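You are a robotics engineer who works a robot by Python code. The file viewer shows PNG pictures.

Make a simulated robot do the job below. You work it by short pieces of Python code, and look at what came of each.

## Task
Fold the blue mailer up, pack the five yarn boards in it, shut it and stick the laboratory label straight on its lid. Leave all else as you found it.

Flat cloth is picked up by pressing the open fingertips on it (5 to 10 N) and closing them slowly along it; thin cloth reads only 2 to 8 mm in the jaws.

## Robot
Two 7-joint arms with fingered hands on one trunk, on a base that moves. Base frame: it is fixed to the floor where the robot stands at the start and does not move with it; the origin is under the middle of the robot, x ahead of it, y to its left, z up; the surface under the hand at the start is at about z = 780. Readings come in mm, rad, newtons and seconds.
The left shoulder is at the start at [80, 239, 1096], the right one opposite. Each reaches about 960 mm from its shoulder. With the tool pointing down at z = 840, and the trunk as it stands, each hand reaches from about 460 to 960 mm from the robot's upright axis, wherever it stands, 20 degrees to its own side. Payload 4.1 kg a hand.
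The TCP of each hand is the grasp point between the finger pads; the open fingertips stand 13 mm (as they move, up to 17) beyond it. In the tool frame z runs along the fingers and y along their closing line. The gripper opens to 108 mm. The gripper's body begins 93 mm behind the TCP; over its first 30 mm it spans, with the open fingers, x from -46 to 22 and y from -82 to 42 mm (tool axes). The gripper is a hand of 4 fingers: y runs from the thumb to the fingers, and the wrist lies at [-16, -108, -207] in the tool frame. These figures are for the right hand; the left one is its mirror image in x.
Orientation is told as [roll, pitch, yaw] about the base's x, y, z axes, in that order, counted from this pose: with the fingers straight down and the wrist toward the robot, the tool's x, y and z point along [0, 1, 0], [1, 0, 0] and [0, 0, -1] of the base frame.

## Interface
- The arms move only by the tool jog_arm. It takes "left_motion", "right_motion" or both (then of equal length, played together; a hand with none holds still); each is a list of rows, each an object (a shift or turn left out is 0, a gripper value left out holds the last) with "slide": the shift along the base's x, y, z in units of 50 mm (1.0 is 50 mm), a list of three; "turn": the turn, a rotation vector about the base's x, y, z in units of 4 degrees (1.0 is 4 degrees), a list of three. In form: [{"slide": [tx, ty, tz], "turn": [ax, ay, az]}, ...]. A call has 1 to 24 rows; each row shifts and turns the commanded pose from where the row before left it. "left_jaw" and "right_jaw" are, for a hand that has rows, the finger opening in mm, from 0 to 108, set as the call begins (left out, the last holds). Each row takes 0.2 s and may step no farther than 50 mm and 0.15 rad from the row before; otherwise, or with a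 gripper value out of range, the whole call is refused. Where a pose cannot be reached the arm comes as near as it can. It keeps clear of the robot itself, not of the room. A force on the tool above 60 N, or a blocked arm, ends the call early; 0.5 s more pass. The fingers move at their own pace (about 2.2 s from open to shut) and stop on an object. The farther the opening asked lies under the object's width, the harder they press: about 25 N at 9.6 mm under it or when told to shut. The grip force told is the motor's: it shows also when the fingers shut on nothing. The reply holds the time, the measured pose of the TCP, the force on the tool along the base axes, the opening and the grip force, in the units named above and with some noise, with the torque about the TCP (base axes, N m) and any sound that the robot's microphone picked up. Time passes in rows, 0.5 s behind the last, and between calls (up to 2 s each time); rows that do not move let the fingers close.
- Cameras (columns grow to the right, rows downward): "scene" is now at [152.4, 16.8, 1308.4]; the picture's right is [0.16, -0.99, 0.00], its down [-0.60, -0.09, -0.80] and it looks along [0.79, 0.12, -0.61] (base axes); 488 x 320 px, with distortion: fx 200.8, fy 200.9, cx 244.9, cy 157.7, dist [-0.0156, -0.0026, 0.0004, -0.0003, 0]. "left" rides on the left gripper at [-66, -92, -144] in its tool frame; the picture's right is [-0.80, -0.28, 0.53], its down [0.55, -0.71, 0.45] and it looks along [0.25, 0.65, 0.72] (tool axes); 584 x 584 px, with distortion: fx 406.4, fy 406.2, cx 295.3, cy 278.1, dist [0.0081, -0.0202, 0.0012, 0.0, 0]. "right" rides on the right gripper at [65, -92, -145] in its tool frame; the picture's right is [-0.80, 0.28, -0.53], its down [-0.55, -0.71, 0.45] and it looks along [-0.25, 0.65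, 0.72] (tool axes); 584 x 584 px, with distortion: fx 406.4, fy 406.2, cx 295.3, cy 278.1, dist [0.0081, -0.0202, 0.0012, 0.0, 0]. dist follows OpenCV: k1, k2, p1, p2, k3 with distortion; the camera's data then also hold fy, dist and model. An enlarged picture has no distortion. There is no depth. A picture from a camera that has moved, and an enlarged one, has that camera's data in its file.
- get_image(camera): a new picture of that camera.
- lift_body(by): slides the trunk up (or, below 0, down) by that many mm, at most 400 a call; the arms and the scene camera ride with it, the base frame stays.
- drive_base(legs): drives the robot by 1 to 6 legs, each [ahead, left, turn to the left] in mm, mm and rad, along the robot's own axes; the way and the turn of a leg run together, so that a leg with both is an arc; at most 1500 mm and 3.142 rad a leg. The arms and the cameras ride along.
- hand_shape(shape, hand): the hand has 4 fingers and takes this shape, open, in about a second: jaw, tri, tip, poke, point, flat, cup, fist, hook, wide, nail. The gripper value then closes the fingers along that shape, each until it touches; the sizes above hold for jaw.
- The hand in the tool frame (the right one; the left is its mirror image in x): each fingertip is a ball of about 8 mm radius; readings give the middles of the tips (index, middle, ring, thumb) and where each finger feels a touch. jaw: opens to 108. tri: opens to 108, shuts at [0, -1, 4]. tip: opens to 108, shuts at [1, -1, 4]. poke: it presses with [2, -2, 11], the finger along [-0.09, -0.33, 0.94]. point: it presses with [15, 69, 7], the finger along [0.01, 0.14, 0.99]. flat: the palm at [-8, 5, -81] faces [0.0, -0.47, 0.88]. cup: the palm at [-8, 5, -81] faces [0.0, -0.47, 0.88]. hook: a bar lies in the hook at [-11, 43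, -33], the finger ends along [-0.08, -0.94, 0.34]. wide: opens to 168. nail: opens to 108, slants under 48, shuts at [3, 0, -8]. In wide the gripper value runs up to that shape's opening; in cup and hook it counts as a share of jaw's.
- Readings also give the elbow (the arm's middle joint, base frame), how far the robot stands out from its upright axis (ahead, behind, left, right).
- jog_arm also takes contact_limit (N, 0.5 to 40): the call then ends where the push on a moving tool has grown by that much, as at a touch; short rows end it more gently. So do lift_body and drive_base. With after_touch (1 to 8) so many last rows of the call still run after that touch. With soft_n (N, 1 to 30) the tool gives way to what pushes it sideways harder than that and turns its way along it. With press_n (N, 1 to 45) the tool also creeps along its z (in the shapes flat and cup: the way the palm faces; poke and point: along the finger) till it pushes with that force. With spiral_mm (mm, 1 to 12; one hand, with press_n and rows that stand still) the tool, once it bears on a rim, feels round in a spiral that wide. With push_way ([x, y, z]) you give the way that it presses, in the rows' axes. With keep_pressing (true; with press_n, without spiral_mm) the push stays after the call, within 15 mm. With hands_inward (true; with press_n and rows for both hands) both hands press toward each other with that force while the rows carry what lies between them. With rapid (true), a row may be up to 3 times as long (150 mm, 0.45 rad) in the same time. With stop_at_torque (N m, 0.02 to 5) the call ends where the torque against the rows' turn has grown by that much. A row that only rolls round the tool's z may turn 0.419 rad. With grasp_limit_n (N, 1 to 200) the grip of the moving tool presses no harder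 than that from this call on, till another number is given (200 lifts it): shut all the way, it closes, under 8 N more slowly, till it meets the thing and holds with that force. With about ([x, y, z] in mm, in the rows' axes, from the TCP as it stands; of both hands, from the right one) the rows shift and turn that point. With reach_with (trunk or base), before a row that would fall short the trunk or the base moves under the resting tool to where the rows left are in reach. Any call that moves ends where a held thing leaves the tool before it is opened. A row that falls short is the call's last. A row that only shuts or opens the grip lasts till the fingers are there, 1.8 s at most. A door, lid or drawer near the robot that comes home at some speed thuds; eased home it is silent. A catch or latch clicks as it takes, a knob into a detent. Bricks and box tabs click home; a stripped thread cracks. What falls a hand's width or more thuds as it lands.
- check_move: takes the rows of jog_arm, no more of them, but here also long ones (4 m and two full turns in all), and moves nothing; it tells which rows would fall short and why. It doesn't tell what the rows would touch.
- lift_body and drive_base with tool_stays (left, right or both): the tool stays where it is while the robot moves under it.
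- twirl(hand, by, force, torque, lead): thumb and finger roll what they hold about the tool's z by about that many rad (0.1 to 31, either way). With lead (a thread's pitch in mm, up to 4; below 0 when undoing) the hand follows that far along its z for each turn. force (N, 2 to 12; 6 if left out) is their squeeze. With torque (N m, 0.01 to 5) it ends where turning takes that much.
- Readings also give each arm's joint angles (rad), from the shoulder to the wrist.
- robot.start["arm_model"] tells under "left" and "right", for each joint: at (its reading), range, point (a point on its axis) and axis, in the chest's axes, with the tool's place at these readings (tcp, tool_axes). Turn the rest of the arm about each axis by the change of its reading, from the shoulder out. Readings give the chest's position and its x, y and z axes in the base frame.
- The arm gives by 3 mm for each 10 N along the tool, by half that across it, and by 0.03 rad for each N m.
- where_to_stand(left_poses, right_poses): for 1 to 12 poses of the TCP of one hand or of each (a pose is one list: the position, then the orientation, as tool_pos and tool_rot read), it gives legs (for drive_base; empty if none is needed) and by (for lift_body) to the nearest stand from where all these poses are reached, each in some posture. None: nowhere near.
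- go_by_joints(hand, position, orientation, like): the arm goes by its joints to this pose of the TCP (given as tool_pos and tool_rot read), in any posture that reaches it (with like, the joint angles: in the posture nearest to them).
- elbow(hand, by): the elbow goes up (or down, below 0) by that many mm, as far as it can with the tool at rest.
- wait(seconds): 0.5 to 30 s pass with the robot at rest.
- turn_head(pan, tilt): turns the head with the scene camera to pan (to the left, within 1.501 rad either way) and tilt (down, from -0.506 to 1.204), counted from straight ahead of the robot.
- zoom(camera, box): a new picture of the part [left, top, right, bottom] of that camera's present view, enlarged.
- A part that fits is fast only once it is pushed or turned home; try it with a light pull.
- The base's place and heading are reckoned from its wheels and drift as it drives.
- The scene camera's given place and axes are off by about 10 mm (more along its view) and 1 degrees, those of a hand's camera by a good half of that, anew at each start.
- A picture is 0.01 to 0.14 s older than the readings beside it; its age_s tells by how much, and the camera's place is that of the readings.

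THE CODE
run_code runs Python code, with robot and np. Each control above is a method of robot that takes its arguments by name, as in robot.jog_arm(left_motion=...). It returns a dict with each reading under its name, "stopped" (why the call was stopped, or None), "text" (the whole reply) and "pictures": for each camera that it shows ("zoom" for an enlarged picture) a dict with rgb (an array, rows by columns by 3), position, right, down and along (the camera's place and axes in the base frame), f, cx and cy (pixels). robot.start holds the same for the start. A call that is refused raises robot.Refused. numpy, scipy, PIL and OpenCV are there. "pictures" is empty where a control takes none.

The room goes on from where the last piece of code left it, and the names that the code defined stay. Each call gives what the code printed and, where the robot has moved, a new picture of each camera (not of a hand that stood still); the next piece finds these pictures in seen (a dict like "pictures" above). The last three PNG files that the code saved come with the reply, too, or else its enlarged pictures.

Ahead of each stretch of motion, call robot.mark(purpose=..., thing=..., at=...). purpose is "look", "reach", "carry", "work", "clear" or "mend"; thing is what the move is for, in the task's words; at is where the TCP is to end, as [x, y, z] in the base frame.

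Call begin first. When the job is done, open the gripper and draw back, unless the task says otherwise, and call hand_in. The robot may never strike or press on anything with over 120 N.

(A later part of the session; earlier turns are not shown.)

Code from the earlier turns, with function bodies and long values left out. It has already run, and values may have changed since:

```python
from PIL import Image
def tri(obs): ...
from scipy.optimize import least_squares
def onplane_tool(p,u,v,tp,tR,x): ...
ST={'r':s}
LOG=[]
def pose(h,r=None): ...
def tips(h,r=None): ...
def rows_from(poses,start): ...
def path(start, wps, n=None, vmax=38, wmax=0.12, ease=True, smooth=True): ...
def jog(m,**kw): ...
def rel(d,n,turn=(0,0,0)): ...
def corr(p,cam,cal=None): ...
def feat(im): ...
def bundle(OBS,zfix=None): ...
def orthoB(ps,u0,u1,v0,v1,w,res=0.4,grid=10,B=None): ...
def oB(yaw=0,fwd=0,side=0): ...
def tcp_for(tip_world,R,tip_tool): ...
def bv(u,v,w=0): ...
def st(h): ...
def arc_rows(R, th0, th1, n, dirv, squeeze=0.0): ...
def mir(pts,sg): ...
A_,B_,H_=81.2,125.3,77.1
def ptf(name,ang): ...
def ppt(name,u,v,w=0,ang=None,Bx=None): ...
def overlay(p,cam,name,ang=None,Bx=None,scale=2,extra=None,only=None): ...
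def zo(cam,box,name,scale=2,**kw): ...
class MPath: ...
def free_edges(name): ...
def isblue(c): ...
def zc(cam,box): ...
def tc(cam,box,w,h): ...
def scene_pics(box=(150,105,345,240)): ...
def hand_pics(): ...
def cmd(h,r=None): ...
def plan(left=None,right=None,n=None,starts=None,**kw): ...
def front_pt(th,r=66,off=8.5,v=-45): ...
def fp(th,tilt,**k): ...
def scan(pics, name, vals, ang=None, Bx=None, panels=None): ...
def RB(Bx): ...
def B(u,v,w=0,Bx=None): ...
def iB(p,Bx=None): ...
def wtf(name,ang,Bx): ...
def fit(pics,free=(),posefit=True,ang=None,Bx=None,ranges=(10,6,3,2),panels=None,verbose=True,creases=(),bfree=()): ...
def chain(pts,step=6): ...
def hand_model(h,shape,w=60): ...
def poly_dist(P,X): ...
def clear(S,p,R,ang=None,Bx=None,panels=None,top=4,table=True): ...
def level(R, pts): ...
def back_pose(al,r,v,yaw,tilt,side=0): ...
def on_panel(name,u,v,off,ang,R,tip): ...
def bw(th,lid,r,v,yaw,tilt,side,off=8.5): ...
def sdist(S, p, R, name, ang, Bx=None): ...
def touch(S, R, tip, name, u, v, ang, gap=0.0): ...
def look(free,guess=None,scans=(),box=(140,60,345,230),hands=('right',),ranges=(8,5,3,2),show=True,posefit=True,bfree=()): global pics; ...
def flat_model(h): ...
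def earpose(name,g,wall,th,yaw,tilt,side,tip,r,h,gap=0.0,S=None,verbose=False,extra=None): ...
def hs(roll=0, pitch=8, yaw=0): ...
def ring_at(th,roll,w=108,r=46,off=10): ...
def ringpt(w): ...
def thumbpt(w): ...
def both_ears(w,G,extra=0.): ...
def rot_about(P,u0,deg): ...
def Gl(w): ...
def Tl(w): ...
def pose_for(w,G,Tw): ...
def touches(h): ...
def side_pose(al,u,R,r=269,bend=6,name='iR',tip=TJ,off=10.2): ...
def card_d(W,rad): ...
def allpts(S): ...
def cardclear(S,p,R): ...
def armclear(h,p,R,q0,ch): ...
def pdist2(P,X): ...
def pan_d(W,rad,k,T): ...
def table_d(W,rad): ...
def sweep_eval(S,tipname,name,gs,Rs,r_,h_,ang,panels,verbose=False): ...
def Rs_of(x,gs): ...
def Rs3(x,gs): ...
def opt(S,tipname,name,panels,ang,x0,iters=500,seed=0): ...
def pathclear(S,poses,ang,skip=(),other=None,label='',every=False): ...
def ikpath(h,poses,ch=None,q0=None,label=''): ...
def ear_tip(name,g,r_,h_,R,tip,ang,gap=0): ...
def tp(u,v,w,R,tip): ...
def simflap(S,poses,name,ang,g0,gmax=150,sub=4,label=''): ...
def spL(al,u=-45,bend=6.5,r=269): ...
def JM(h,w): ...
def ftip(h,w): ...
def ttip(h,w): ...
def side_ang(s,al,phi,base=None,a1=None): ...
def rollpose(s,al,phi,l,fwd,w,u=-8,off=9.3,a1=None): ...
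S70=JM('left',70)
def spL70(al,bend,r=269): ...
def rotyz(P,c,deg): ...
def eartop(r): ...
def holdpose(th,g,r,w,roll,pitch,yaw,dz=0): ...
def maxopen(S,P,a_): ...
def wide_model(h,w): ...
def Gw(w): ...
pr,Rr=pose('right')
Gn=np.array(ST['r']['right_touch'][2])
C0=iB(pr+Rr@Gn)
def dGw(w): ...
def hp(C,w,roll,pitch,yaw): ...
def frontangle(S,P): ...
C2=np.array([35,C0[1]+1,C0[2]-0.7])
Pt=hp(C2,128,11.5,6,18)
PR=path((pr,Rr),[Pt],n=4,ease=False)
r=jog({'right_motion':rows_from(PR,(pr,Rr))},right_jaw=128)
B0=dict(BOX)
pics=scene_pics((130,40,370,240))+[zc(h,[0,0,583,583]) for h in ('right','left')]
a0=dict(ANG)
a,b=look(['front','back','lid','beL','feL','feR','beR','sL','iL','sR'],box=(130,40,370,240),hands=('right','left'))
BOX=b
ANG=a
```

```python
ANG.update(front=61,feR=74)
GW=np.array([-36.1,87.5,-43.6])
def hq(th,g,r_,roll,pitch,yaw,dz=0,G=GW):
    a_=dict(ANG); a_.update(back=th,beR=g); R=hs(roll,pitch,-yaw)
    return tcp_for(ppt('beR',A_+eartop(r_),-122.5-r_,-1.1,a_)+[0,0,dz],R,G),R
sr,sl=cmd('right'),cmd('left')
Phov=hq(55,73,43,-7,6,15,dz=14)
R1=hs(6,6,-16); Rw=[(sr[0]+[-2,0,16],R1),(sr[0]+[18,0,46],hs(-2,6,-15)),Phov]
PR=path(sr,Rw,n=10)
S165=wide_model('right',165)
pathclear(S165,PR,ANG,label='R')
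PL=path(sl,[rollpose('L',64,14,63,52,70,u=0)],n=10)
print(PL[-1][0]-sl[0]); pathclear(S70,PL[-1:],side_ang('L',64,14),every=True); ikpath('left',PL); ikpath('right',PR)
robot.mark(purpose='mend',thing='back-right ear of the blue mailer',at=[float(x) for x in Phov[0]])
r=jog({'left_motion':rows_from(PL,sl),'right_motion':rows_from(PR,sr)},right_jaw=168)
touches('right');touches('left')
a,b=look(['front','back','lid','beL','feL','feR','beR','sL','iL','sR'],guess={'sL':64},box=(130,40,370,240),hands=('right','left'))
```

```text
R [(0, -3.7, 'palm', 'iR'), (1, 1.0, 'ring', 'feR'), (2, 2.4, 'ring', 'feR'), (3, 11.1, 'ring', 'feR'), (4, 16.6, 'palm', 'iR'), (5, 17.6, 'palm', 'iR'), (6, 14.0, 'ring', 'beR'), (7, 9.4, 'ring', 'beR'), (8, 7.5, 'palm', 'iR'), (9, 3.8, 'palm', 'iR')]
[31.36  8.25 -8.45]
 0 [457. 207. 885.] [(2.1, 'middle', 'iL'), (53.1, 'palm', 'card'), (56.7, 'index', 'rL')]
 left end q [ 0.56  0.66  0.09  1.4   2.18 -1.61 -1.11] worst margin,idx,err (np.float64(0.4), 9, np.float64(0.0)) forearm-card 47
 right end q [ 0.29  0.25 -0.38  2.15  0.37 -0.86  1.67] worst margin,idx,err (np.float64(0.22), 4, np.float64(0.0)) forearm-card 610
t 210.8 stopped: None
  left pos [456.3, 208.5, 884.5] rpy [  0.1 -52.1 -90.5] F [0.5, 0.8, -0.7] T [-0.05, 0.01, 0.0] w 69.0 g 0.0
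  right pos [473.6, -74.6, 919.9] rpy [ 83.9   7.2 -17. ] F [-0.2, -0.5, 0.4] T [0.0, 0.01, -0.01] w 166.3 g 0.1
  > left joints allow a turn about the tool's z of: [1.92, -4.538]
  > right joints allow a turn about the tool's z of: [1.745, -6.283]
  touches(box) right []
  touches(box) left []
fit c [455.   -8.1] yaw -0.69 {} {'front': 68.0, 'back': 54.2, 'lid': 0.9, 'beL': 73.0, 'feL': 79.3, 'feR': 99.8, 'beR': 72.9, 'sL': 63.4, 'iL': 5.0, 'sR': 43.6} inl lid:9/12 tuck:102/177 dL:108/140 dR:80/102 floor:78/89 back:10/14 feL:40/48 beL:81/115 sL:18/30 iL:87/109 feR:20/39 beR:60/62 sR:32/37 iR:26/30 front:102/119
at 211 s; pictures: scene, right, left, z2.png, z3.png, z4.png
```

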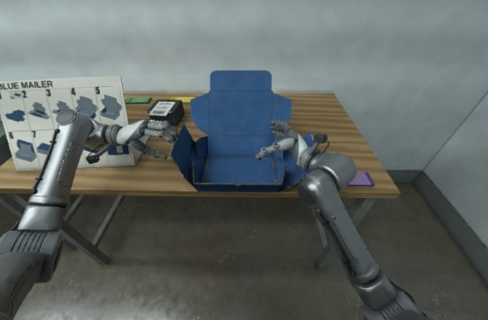

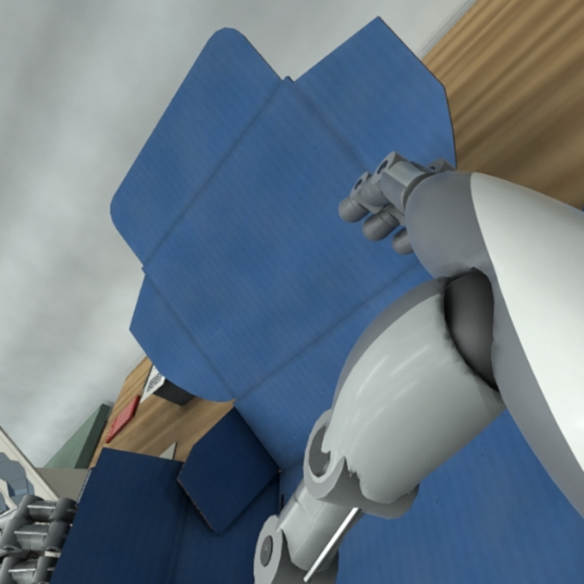

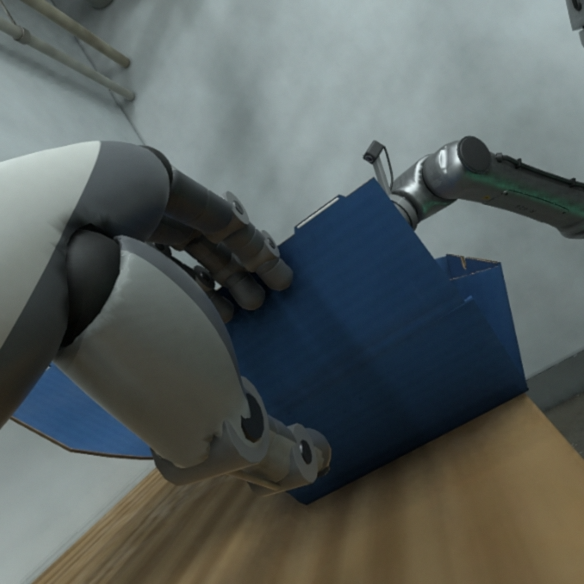

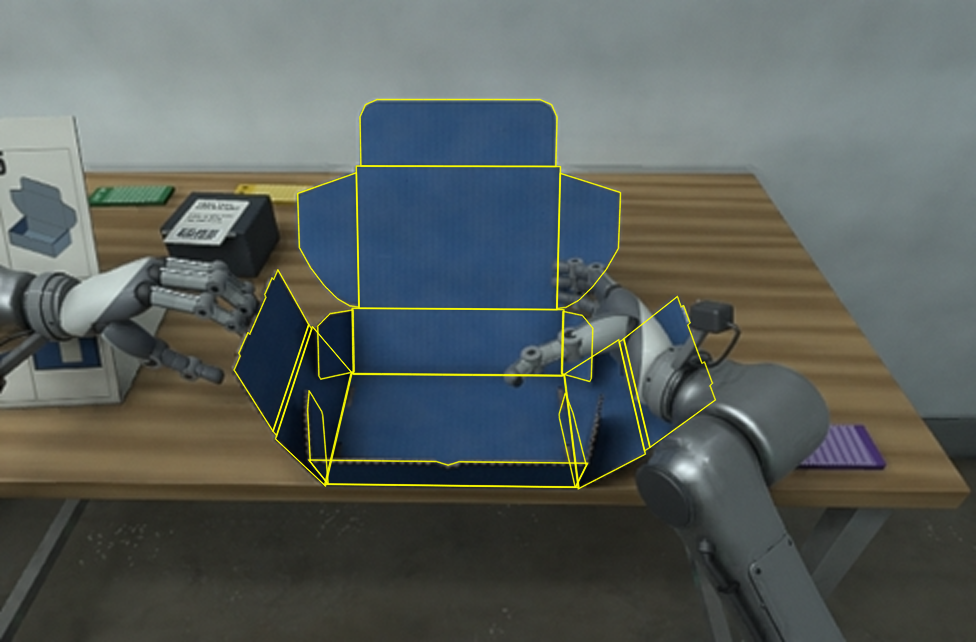

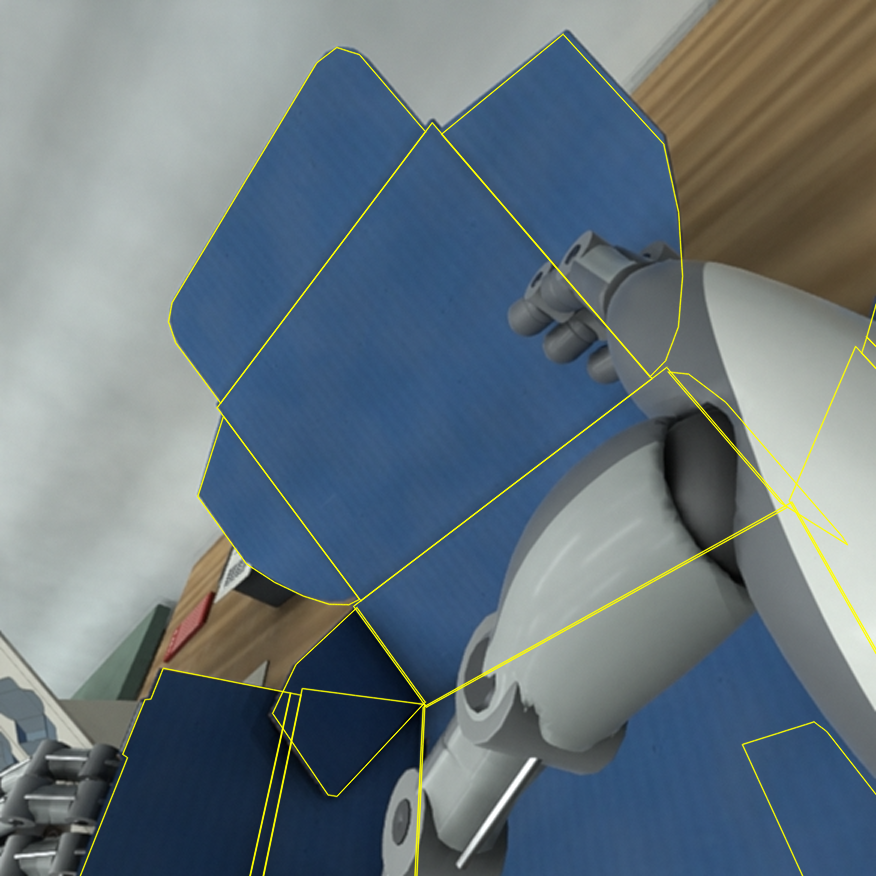

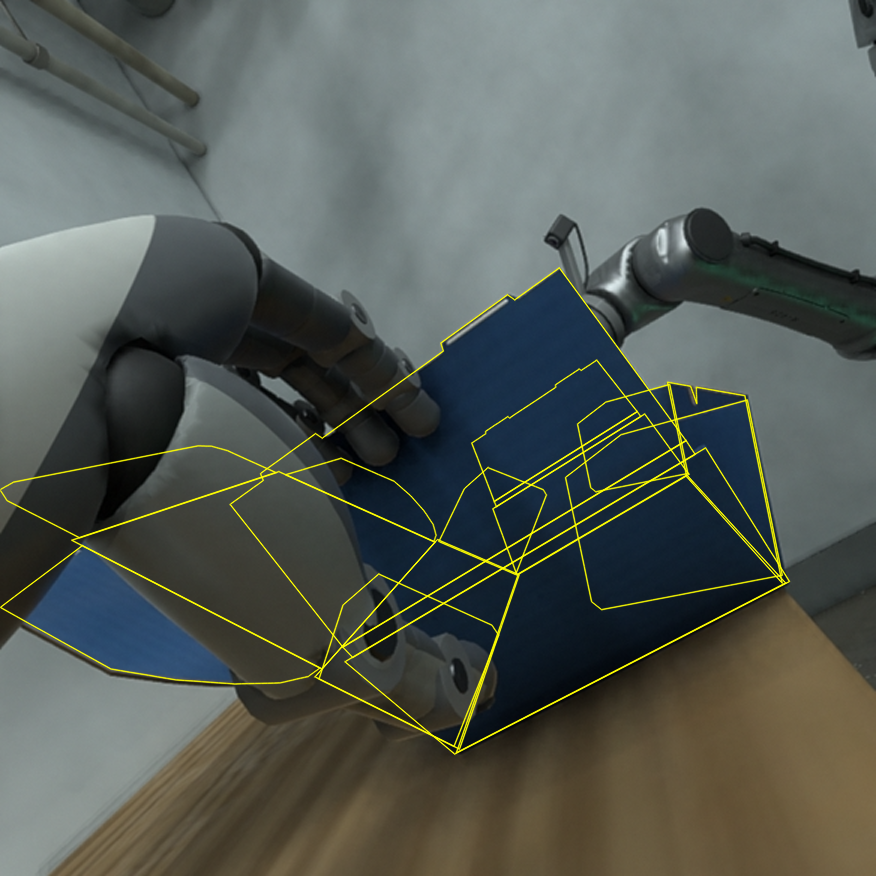

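```python
BOX=b; ANG=a; ANG['feR']=74
sr,sl=cmd('right'),cmd('left')
keys=[(54,73,42,-7,15,0),(63,77,42,-6,15,-0.5),(72,81,41,-4,15,-1),(81,85,41,-1,14,-1.5),(87,88,40,3,13,-2),(90.5,89,40,8,13,-2.5)]
Rw=[hq(th,g,r_,roll,6,yw,dz) for th,g,r_,roll,yw,dz in keys]
PR=path(sr,Rw,n=18)
a_=dict(ANG); a_.update(back=90,beR=89)
pathclear(S165,PR[-8:],a_,skip=('beR','back','lid','dR','iR','sR','rR','feR'),label='R'); print([iB(p+R@S165['thumb'][-1,:3]).round(0).tolist() for p,R in PR[-8:]])
PL=[sl]*4+path(sl,[rollpose('L',71,15,63,52,70,u=2)],n=5); PL+=[PL[-1]]*(18-len(PL))
robot.mark(purpose='work',thing='back wall and left side wall of the blue mailer',at=[float(x) for x in PR[-1][0]])
r=jog({'left_motion':rows_from(PL,sl),'right_motion':rows_from(PR,sr)})
touches('right')
if r['stopped'] is None and r.get('right_touch') and r['right_touch'][2] is not None:
    r=jog({'right_motion':rel((0,0,0),5)},press_n=14,push_way=[0,0,-1])
touches('right');touches('left'); print(r.get('right_touch'),iB(tips('right')).round(0))
a,b=look(['front','back','lid','beL','feL','feR','beR','sL','iL','sR'],guess={'back':90,'beR':88,'beL':88,'sL':71},box=(130,40,370,240),hands=('right','left'))
```

```text
R [(0, 17.6, 'thumb', 'front'), (1, 14.2, 'thumb', 'front'), (2, 11.2, 'thumb', 'front'), (3, 9.1, 'thumb', 'front'), (4, 7.8, 'thumb', 'front'), (5, 4.0, 'thumb', 'front'), (6, 0.9, 'thumb', 'front'), (7, -0.6, 'thumb', 'front')]
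[[-117.0, -55.0, 95.0], [-120.0, -55.0, 90.0], [-122.0, -56.0, 86.0], [-124.0, -56.0, 81.0], [-126.0, -56.0, 76.0], [-127.0, -56.0, 72.0], [-128.0, -56.0, 68.0], [-128.0, -57.0, 67.0]]
t 214.9 stopped: None
  left pos [460.5, 187.1, 892.9] rpy [ -0.1 -52.1 -91. ] F [0.1, 0.0, 1.2] T [0.0, 0.01, -0.01] w 68.9 g 0.0
  right pos [415.4, -67.3, 873.5] rpy [ 83.8  -8.  -13. ] F [-2.9, 0.2, 9.9] T [-0.33, 0.1, 0.0] w 167.9 g 0.0
  > left_touch: [[-3.8, 46.3, 12.4], -, -, -]
  > right_touch: [-, -, [-35.7, 86.5, -44.5], [-14.1, -72.0, -26.5]]
  > left joints allow a turn about the tool's z of: [1.92, -3.84]
  > right joints allow a turn about the tool's z of: [2.094, -6.283]
  touches(box) right [None, None, [38.7, -125.8, 72.9], [-113.0, -72.0, 70.1]]
t 216.2 stopped: None
  left pos [460.6, 187.0, 892.9] rpy [ -0.1 -52.1 -91. ] F [-0.2, 0.3, 0.4] T [-0.01, 0.0, 0.0] w 68.9 g 0.1
  right pos [414.1, -68.3, 870.9] rpy [ 83.7  -8.2 -12.9] F [-2.2, 1.4, 10.1] T [-0.43, -0.06, -0.03] w 167.9 g 0.1
  > left_mean force: [0.09, 0.24, 0.0]
  > left_touch: [[-4.2, 45.9, 12.2], -, -, -]
  > right_mean force: [-2.76, 0.62, 11.36]
  > right_touch: [-, -, [-33.5, 85.9, -44.9], [-13.2, -78.7, -20.9]]
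  > right joints allow a turn about the tool's z of: [2.094, -6.283]
  touches(box) right [None, None, [36.6, -126.7, 72.8], [-119.5, -66.2, 66.7]]
  touches(box) left [[-1.2, 157.4, 139.4], None, None, None]
[None, None, [-33.5, 85.9, -44.9], [-13.2, -78.7, -20.9]] [[  43.  -98.  112.]
 [  46. -100.   95.]
 [  47. -105.   79.]
 [-131.  -60.   66.]]
fit c [454.7  -8.5] yaw -0.51 {} {'front': 60.2, 'back': 88.4, 'lid': 0.4, 'beL': 88.6, 'feL': 80.7, 'feR': 78.8, 'beR': 86.7, 'sL': 72.2, 'iL': 4.3, 'sR': 43.3} inl lid:5/10 tuck:148/156 dL:68/90 dR:95/114 floor:104/130 back:6/7 feL:95/98 beL:92/106 sL:25/36 iL:120/128 feR:44/44 beR:43/58 sR:34/36 iR:74/78 front:102/105
at 216 s; pictures: scene, right, left, z2.png, z3.png, z4.png
```

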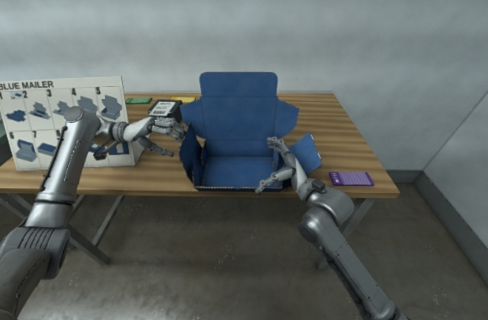

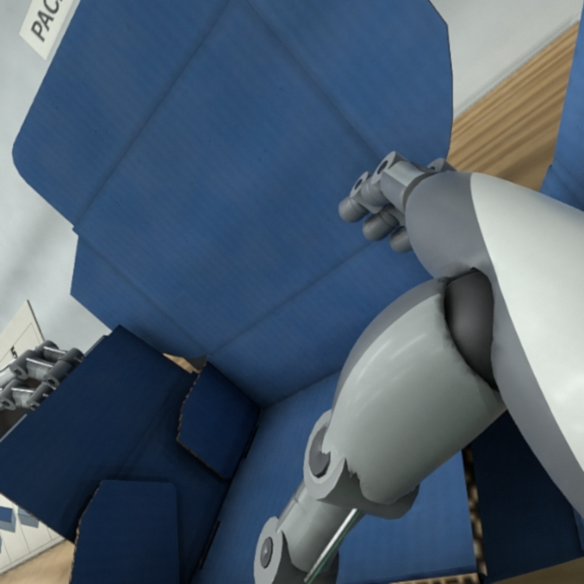

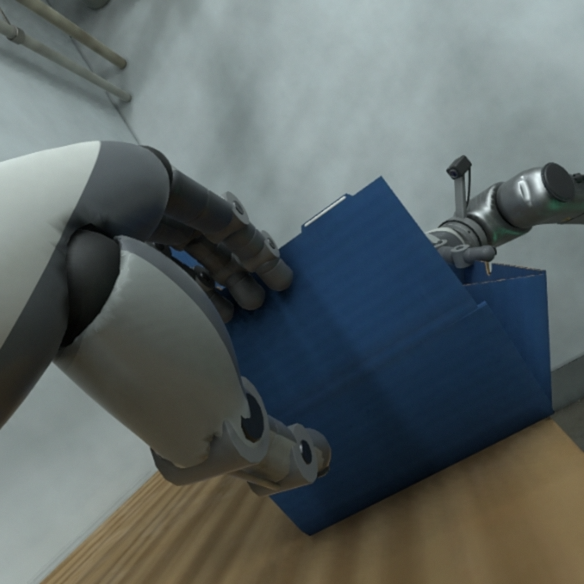

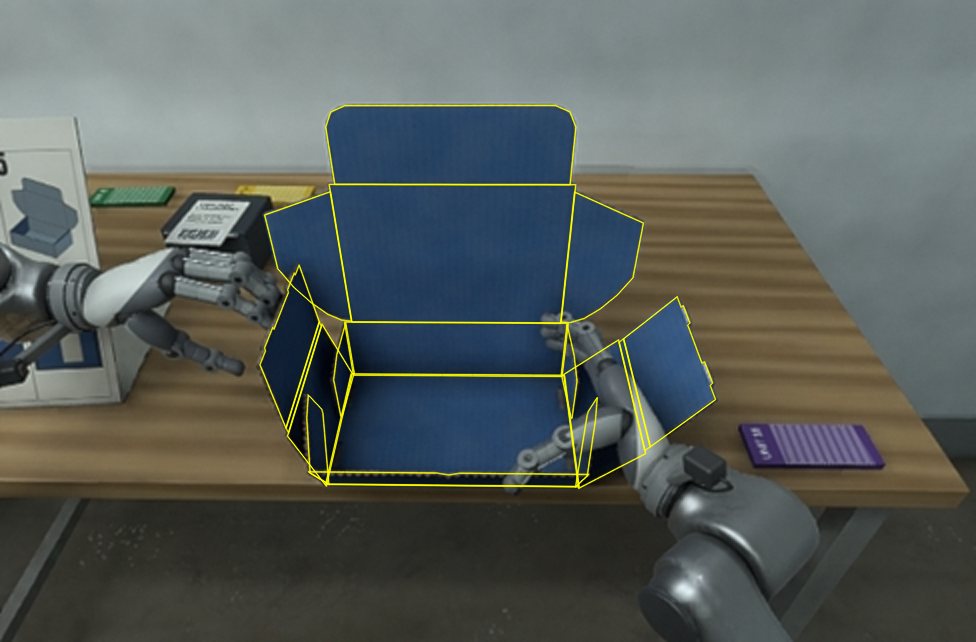

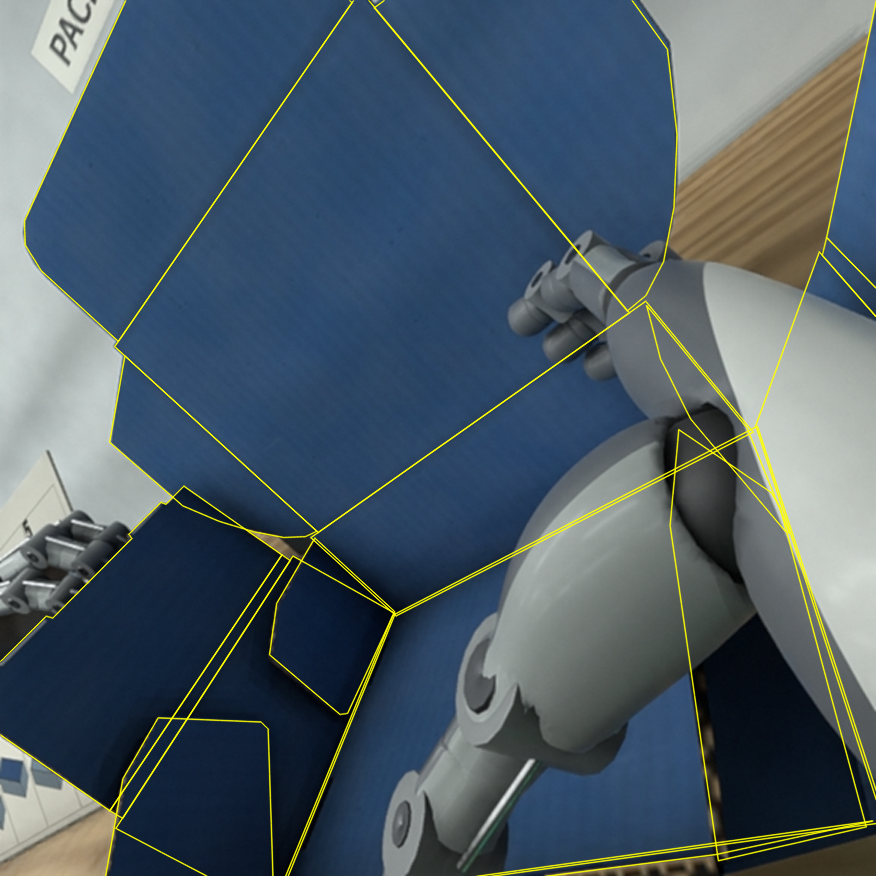

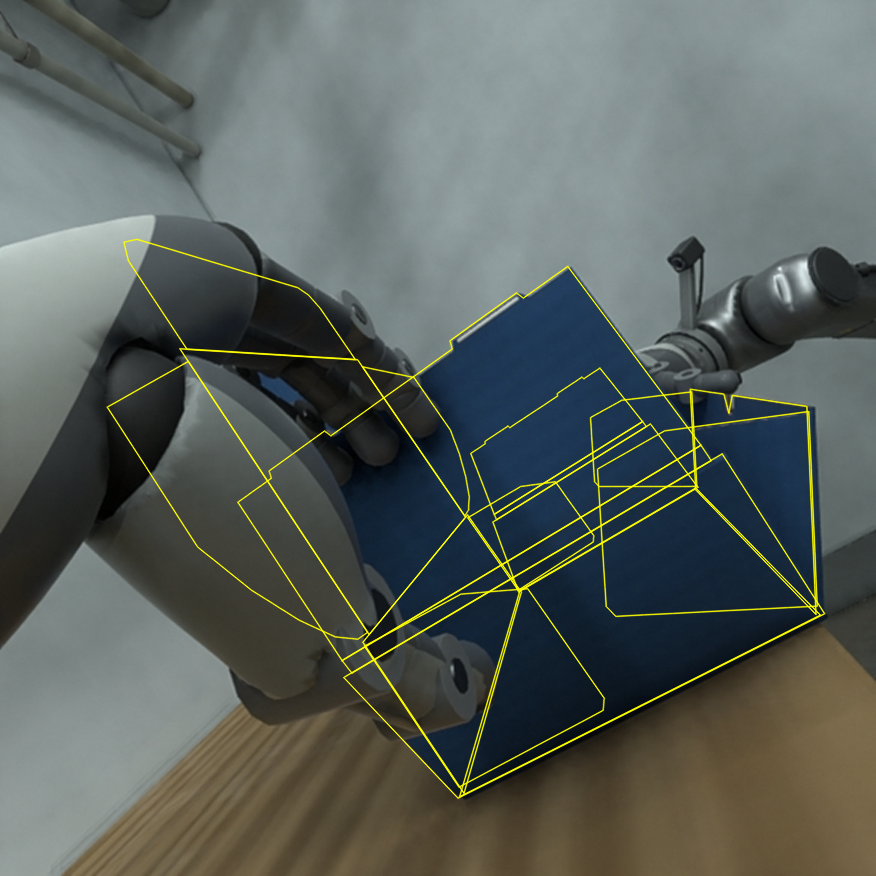

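```python
BOX=b; ANG=a
pz=zc('right',[200,380,440,583]); Image.fromarray(np.asarray(pz['rgb']).astype(np.uint8)).save('t1.png'); print(np.asarray(pz['rgb']).shape)
ps=zc('scene',[245,150,315,200]); Image.fromarray(np.asarray(ps['rgb']).astype(np.uint8)).resize((976,int(976*np.asarray(ps['rgb']).shape[0]/np.asarray(ps['rgb']).shape[1])),Image.BICUBIC).save('t2.png'); print(np.asarray(ps['rgb']).shape)
pl=zc('left',[420,220,540,320]); Image.fromarray(np.asarray(pl['rgb']).astype(np.uint8)).save('t3.png')
print(ST['r']['right_fingertips'])
```

```text
(584, 584, 3)
(321, 488, 3)
[[8.7, 91.3, -20.4], [-9.5, 92.4, -19.3], [-26.0, 92.6, -22.2], [-11.9, -91.2, -17.0]]
at 216 s; pictures: t1.png, t2.png, t3.png
```

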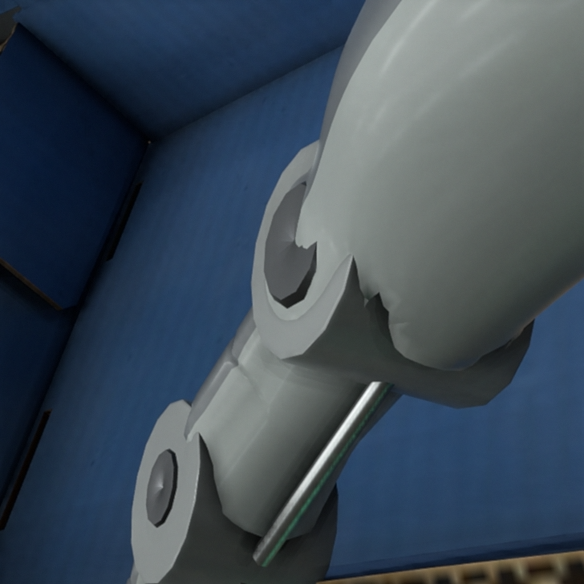

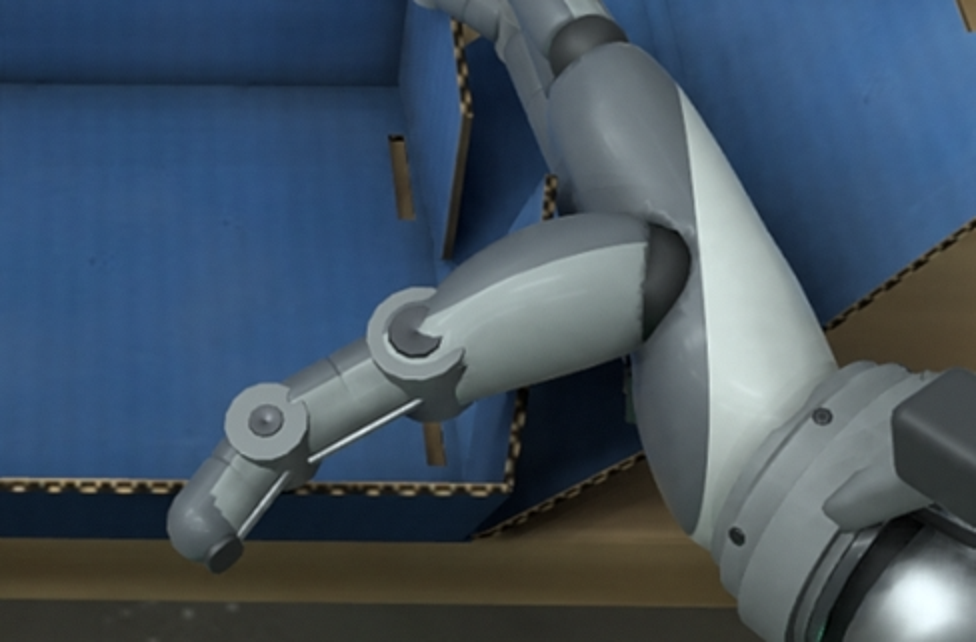

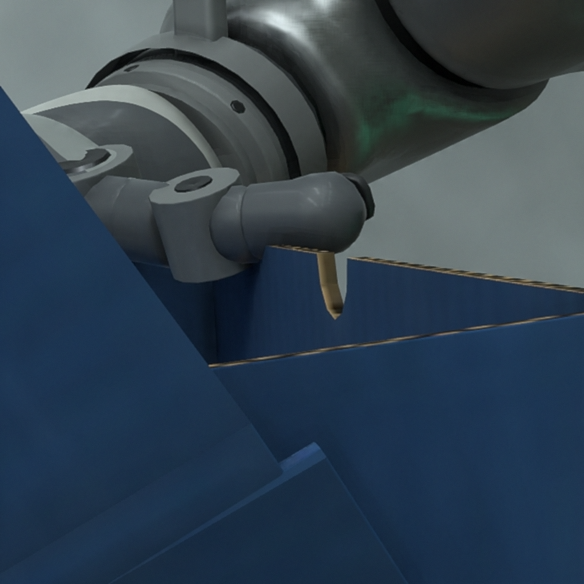

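```python
pr,Rr=pose('right')
for nm,o in (('MCP',[(pz,293,245),(ps,413/2,330/2),(pl,82,160)]),('IP',[(pz,161,487),(ps,265/2,420/2),(pl,193,184)]),('tip',[(ps,203/2,520/2),(pl,328,212)]),('IPbot',[(ps,285/2,462/2),(pl,208,272)])):
    X=tri(o); X=X[0] if isinstance(X,tuple) else X
    print(nm,'tool',((X-pr)@Rr).round(1),'box',iB(X).round(1))
pf=corr(robot.get_image(camera='right')['pictures']['right'],'right')
for lab,pts in (('168',[(317,460),(266,550)]),('135',[(478/1.5,660/1.5),(400/1.5,778/1.5)]),('60',[(318,440),(272,460)]),('30',[(316,420),(277,425)])):
    print(lab,[[onplane_tool(pf,u_,v_,pr,Rr,x_).round(1).tolist() for x_ in xs] for (u_,v_),xs in zip(pts,((8,11),(2,5,8)))])
```

```text
MCP tool [ 10.2 -51.6 -54.3] box [-103.6 -100.3   97.2]
IP tool [  1.5 -72.3 -25.2] box [-115.8  -69.    82.5]
tip tool [-11.8 -92.  -14.1] box [-130.9  -55.9   65.4]
IPbot tool [-18.5 -68.3 -27.7] box [-110.3  -75.    63.7]
168 [[[8.0, -51.9, -49.5], [11.0, -53.8, -54.6]], [[2.0, -71.6, -24.9], [5.0, -72.4, -30.6], [8.0, -73.2, -36.4]]]
135 [[[8.0, -46.1, -47.7], [11.0, -48.4, -52.9]], [[2.0, -63.4, -19.5], [5.0, -64.6, -25.5], [8.0, -65.8, -31.5]]]
60 [[[8.0, -46.1, -47.4], [11.0, -48.3, -52.5]], [[2.0, -44.5, -10.0], [5.0, -46.6, -16.5], [8.0, -48.7, -22.9]]]
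30 [[[8.0, -39.3, -43.3], [11.0, -41.9, -48.7]], [[2.0, -30.4, -4.5], [5.0, -33.2, -11.2], [8.0, -35.9, -17.9]]]
at 216 s; pictures: none, as the robot has not moved
```

```python
for L_ in LOG[-8:]: print(L_['right_width'],L_['right_fingertips'])
WW=[106,135,168]
def thumb_tip(w): return np.array([np.interp(w,WW,v) for v in ([-7.4,-9.5,-11.5],[-61,-75.5,-91.5],[2.1,-4.0,-17])])
def thumb_ip(w): return np.array([np.interp(w,WW,v) for v in ([-4.5,-6.5,-8.5],[-54,-62,-70.3],[-18.5,-22,-26.5])])
def ring_tip(w): return np.array([-28]+[np.interp(w,WW,v) for v in ([62.2,77,92.6],[0,-7.5,-22.2])])
def ring_c(w): return ring_tip(w)+np.array([-7.5]+[np.interp(w,WW,v) for v in ([0.3,-3,-6.7],[-24.5,-23.8,-22.7])])
def thumb_c(w): return 0.55*thumb_ip(w)+0.45*thumb_tip(w)+[-3.3,1.3,1.2]
def holdsolve(w,Cr,vt,dw,pitch=6):
    def pose_(x):
        R=hs(x[0],pitch,-x[1]); p=tcp_for(B(*Cr),R,ring_c(w)); return p,R
    def f(x):
        p,R=pose_(x); T=iB(p+R@thumb_c(w)); wa=-1+np.sqrt(max(77.1**2-(T[0]+81.2)**2,1))
        return [T[2]-wa-dw,T[1]-vt]
    x=least_squares(f,[8,14]).x; p,R=pose_(x); T=iB(p+R@thumb_c(w))
    return (p,R),x.round(1),T.round(1),round(np.degrees(np.arccos(np.clip(-(T[0]+81.2)/77.1,-1,1))),1)
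pr,Rr=pose('right'); Cr=iB(pr+Rr@ring_c(168)); Ct=iB(pr+Rr@thumb_c(168)); print(Cr,Ct)
dw0=Ct[2]-(-1+np.sqrt(77.1**2-(Ct[0]+81.2)**2)); print(dw0)
for w,dv,dd in [(168,0,0),(156,1,-1),(145,2,-2),(134,3,-3),(124,4,-3.5),(120,4,-3.5)]:
    P,x,T,th=holdsolve(w,Cr+[0,0,-1.5*(w<168)],Ct[1]+dv,dw0+dd); print(w,(P[0]-pr).round(1),x,T,th)
```

```text
108.0 [[9.4, 56.7, 5.5], [-9.9, 61.8, 4.9], [-27.6, 62.2, -0.4], [-6.1, -61.1, 2.3]]
164.9 [[7.9, 91.1, -18.9], [-9.0, 89.2, -15.2], [-28.3, 92.0, -21.9], [-10.3, -90.1, -16.5]]
166.6 [[7.9, 91.8, -19.2], [-8.8, 93.0, -19.2], [-27.8, 91.9, -22.8], [-10.3, -90.1, -16.5]]
166.6 [[7.9, 91.8, -19.2], [-8.8, 93.0, -19.2], [-28.2, 92.0, -22.7], [-10.3, -90.1, -16.5]]
135.1 [[8.0, 69.2, -1.4], [-10.2, 73.3, -2.2], [-28.5, 69.7, -3.9], [-9.1, -75.2, -4.2]]
166.3 [[8.7, 91.3, -20.4], [-9.5, 92.4, -19.3], [-27.7, 91.8, -23.3], [-10.1, -90.6, -15.6]]
167.9 [[8.7, 91.3, -20.4], [-9.5, 92.4, -19.3], [-27.7, 91.8, -23.3], [-11.1, -89.9, -17.2]]
167.9 [[8.7, 91.3, -20.4], [-9.5, 92.4, -19.3], [-26.0, 92.6, -22.2], [-11.9, -91.2, -17.0]]
[  36.79 -126.77   70.83] [-119.29  -65.67   66.77]
0.7372213740025586
168 [-0.  -0.1  0.2] [ 8.3 13.3] [-119.3  -65.7   66.8] 60.4
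156 [ 5.3 -3.7  1.4] [ 7.2 15. ] [-109.6  -64.7   70.4] 68.4
145 [ 9.8 -6.8  2.5] [ 7.1 16.8] [-100.6  -63.7   72.4] 75.4
134 [14.2 -9.8  2.9] [ 7.6 18.9] [-91.3 -62.7  73.2] 82.4
124 [ 18.7 -11.2   2.7] [ 8.2 20.9] [-82.3 -61.7  73.3] 89.2
120 [ 20.4 -12.    2.6] [ 8.6 21.6] [-78.9 -61.7  73.3] 91.7
at 216 s; pictures: none, as the robot has not moved
```

```python
def hold_step(w,dv,dd,dz,n=1):
    pr,Rr=pose('right')
    P,x,T,th=holdsolve(w,Cr+[0,0,dz],Ct[1]+dv,dw0+dd)
    rows=rows_from(path(HP[0],[P],n=n,ease=False),HP[0]); HP[0]=P
    r=jog({'right_motion':rows},right_jaw=w); touches('right'); print(r.get('right_touch'),r['right_fingertips'],'aim front',th); return r
HP=[(pr,Rr)]
robot.mark(purpose='work',thing='front wall of the blue mailer',at=[float(x) for x in pr+[17,-11,2]])
r=hold_step(156,1,-1,-2)
a,b=look(['front','back','lid','beL','feL','feR','beR','sL','sR'],scans=[('front',55,80,['front','feL'])],box=(130,40,370,240),hands=('right','left'),show=False)
zo('scene',[225,130,335,205],'z2.png',ang=a,Bx=b)
```

```text
t 216.9 stopped: None
  left pos [460.4, 187.2, 893.1] rpy [ -0.1 -52.1 -91. ] F [0.4, -0.6, 0.1] T [0.0, -0.01, -0.01] w 68.9 g 0.1
  right pos [418.6, -69.8, 869.8] rpy [ 83.9  -7.3 -14.6] F [-3.3, 2.1, 12.1] T [-0.31, 0.19, -0.09] w 159.6 g 11.9
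  > left_touch: [[-3.6, 45.9, 13.2], -, -, -]
  > right_touch: [-, -, [-32.4, 83.2, -40.2], [-13.4, -79.0, -20.1]]
  > right joints allow a turn about the tool's z of: [2.094, -6.283]
  touches(box) right [None, None, [37.4, -124.6, 70.3], [-115.4, -63.7, 66.4]]
[None, None, [-32.4, 83.2, -40.2], [-13.4, -79.0, -20.1]] [[8.2, 85.9, -14.2], [-10.4, 85.9, -13.1], [-23.8, 87.3, -17.2], [-9.7, -89.1, -16.9]] aim front 68.4
fit c [454.6  -8.5] yaw -0.44 {} {'front': 63.5, 'back': 88.9, 'lid': 0.6, 'beL': 88.9, 'feL': 81.6, 'feR': 76.0, 'beR': 87.5, 'sL': 72.2, 'sR': 43.1} inl lid:3/11 tuck:125/153 dL:60/88 dR:78/108 floor:96/128 back:8/8 feL:91/94 beL:96/108 sL:26/42 iL:113/120 feR:34/44 beR:40/55 sR:32/36 iR:70/81 front:87/104
at 217 s; pictures: scene, right, z2.png
```

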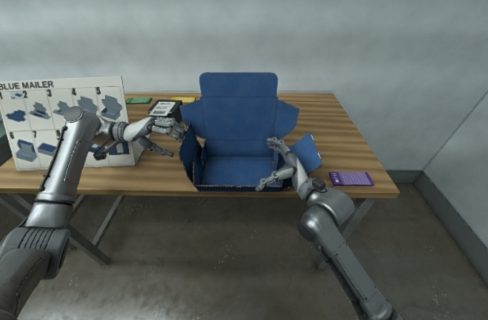

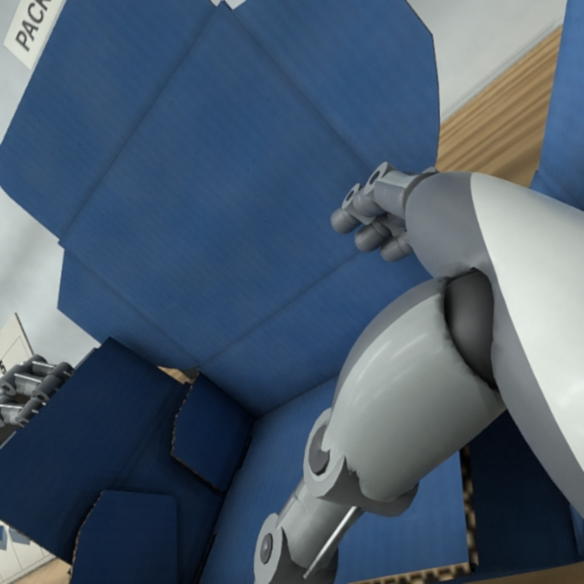

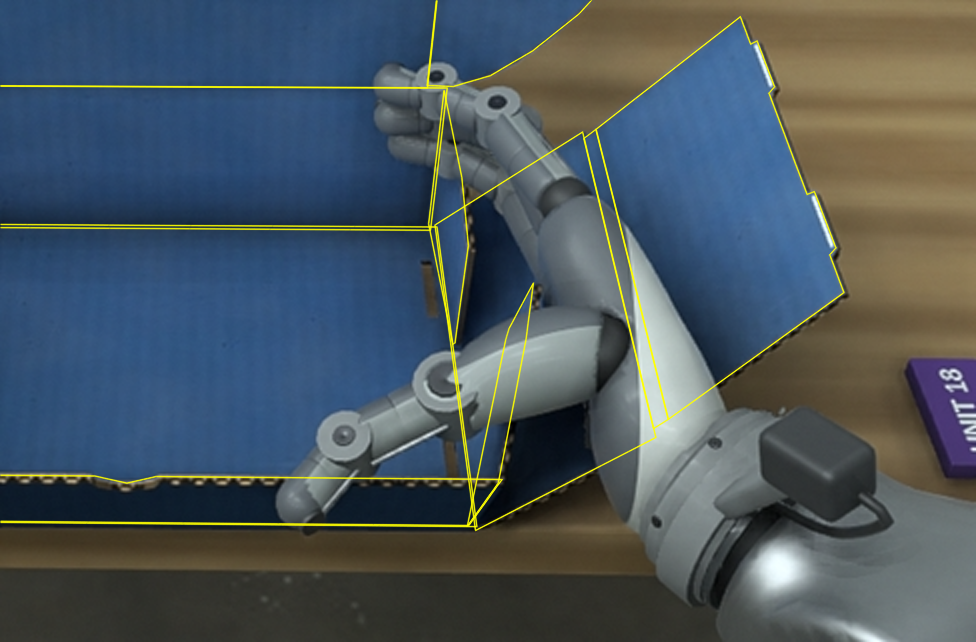

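```python
r=hold_step(145,2,0,-2)
a,b=look(['front','back','lid','beL','feL','feR','beR','sL','sR'],scans=[('front',55,85,['front','feL'])],box=(130,40,370,240),hands=('right','left'),show=False)
zo('scene',[225,130,335,205],'z2.png',ang=a,Bx=b)
```

```text
t 217.6 stopped: None
  left pos [460.8, 187.0, 892.8] rpy [ -0.2 -52.1 -91. ] F [-0.7, -0.2, -0.6] T [-0.05, 0.02, -0.01] w 68.9 g 0.1
  right pos [425.6, -75.4, 871.5] rpy [ 83.9  -6.2 -16.4] F [-2.1, 0.3, 6.2] T [-0.28, -0.41, -0.03] w 143.2 g 13.8
  > left_touch: [[-4.0, 45.9, 11.9], -, -, -]
  > right_touch: [-, -, [-31.0, 79.1, -32.5], [-7.2, -52.3, 3.2]]
  > right joints allow a turn about the tool's z of: [2.094, -6.283]
  touches(box) right [None, None, [40.2, -123.8, 70.5], [-77.1, -50.9, 76.1]]
[None, None, [-31.0, 79.1, -32.5], [-7.2, -52.3, 3.2]] [[8.2, 66.3, -4.4], [-8.9, 73.4, -7.1], [-24.1, 81.0, -12.3], [-7.0, -58.4, 2.2]] aim front 75.5
fit c [456.9  -9. ] yaw -0.71 {} {'front': 53.4, 'back': 89.9, 'lid': 1.4, 'beL': 89.2, 'feL': 70.1, 'feR': 86.6, 'beR': 89.8, 'sL': 72.2, 'sR': 42.7} inl lid:8/12 tuck:135/138 dL:53/89 dR:111/128 floor:51/72 back:5/9 beL:82/105 sL:35/50 iL:102/121 feR:13/31 beR:34/46 sR:34/36 iR:82/83 feL:13/16 front:0/1
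at 218 s; pictures: scene, right, z2.png
```

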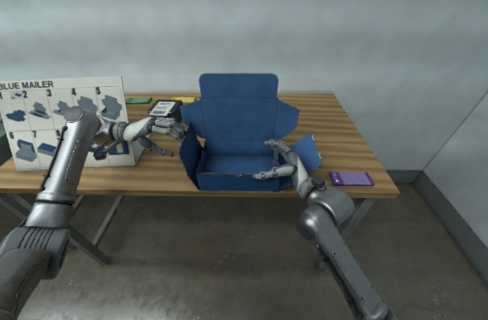

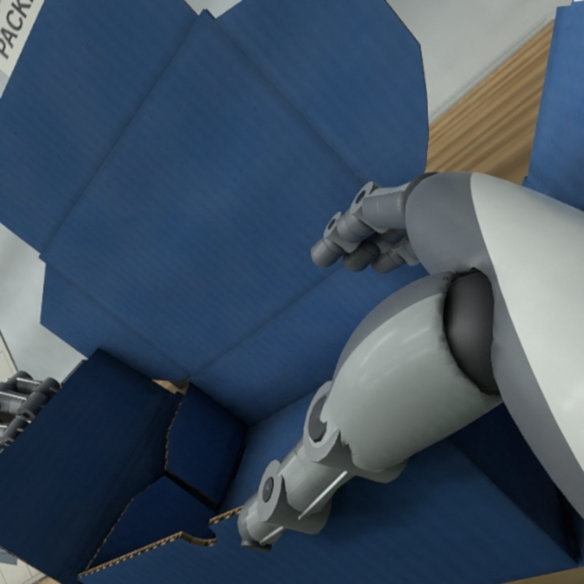

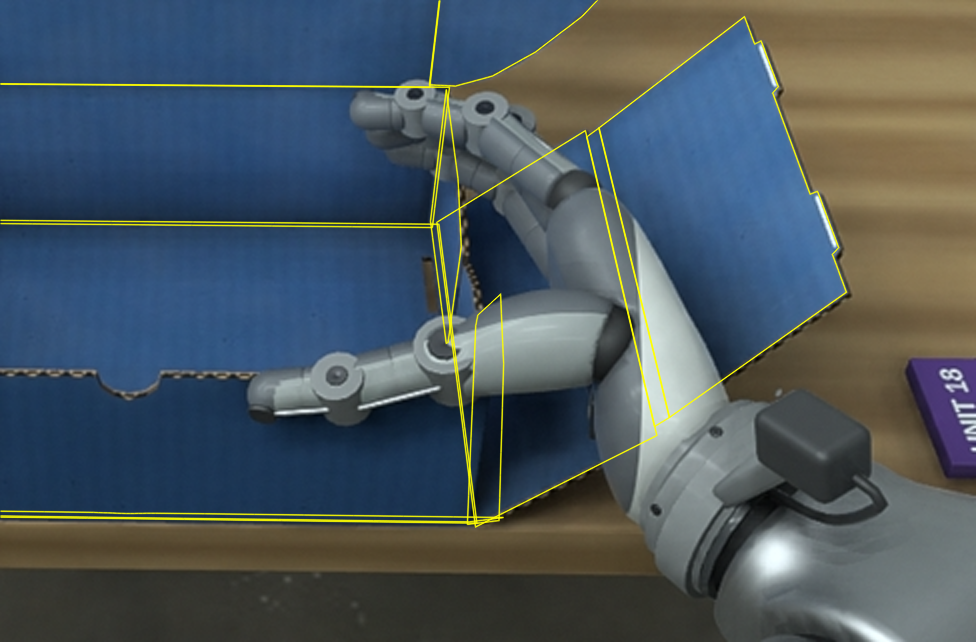

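```python
BOX=b; ANG=a; ANG.update(front=92,feL=90,feR=88)
a,b=look(['front','back','lid','beL','feL','feR','beR','sL','iL','sR'],box=(130,40,370,240),hands=('right','left'))
BOX=b;ANG=a; touches('right'); print(iB(tips('right')).round(0)); print(ST['r']['text'][-1500:])
```

```text
fit c [457.2  -9. ] yaw -0.72 {} {'front': 91.9, 'back': 90.1, 'lid': 1.1, 'beL': 89.1, 'feL': 89.4, 'feR': 89.4, 'beR': 89.6, 'sL': 72.4, 'iL': 3.7, 'sR': 42.6} inl lid:6/12 tuck:131/138 dL:57/88 dR:114/128 floor:59/74 front:114/122 back:5/9 feL:68/82 beL:76/104 sL:51/62 iL:107/123 feR:25/30 beR:32/46 sR:35/36 iR:82/83
  touches(box) right [None, None, [38.2, -123.1, 70.5], [-79.4, -50.7, 76.1]]
[[  31.  -88.  105.]
 [  38.  -94.   89.]
 [  45. -103.   75.]
 [ -86.  -50.   76.]]
clock: 217.6
left_tool_pos: [460.8, 187.0, 892.8]
left_tool_rot: [-0.003, -0.91, -1.589]
left_ft_force: [-0.7, -0.2, -0.6]
left_ft_torque: [-0.05, 0.02, -0.01]
left_width: 68.9
left_grasp_force: 0.1
left_shape: jaw
left_fingertips: [[-9.2, 42.5, 4.1], [11.0, 42.7, 3.4], [27.5, 43.3, 0.9], [5.0, -43.1, 1.7]]
left_touch: [[-4.0, 45.9, 11.9], -, -, -]
left_joint angles: [0.569, 0.651, 0.061, 1.452, 2.176, -1.555, -1.086]
left_elbow: [144.3, 410.8, 861.6]
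right_tool_pos: [425.6, -75.4, 871.5]
right_tool_rot: [1.464, -0.108, -0.286]
right_ft_force: [-2.1, 0.3, 6.2]
right_ft_torque: [-0.28, -0.41, -0.03]
right_width: 143.2
right_grasp_force: 13.8
right_shape: wide
right_fingertips: [[8.2, 66.3, -4.4], [-8.9, 73.4, -7.1], [-24.1, 81.0, -12.3], [-7.0, -58.4, 2.2]]
right_touch: [-, -, [-31.0, 79.1, -32.5], [-7.2, -52.3, 3.2]]
right_joint angles: [0.086, 0.253, -0.449, 2.171, 0.309, -0.559, 1.422]
right_elbow: [-24.9, -361.5, 723.4]
right joints allow a turn about the tool's z of: [2.094, -6.283]
trunk travel left (down, up): [-599.0, 341.0]
robot x, y, heading: [-157.8, -40.8, 0.001]
stands out: [688.0, 289.0, 528.0, 392.0]
chest position: [-155.0, -37.6, 1092.2]
chest axes: [[1.0, -0.0003, -0.0022], [0.0003, 1.0, -0.0012], [0.0022, 0.0012, 1.0]]
head pan, tilt: [0.002, 0.75]
at 218 s; pictures: z2.png, z3.png, z4.png
```

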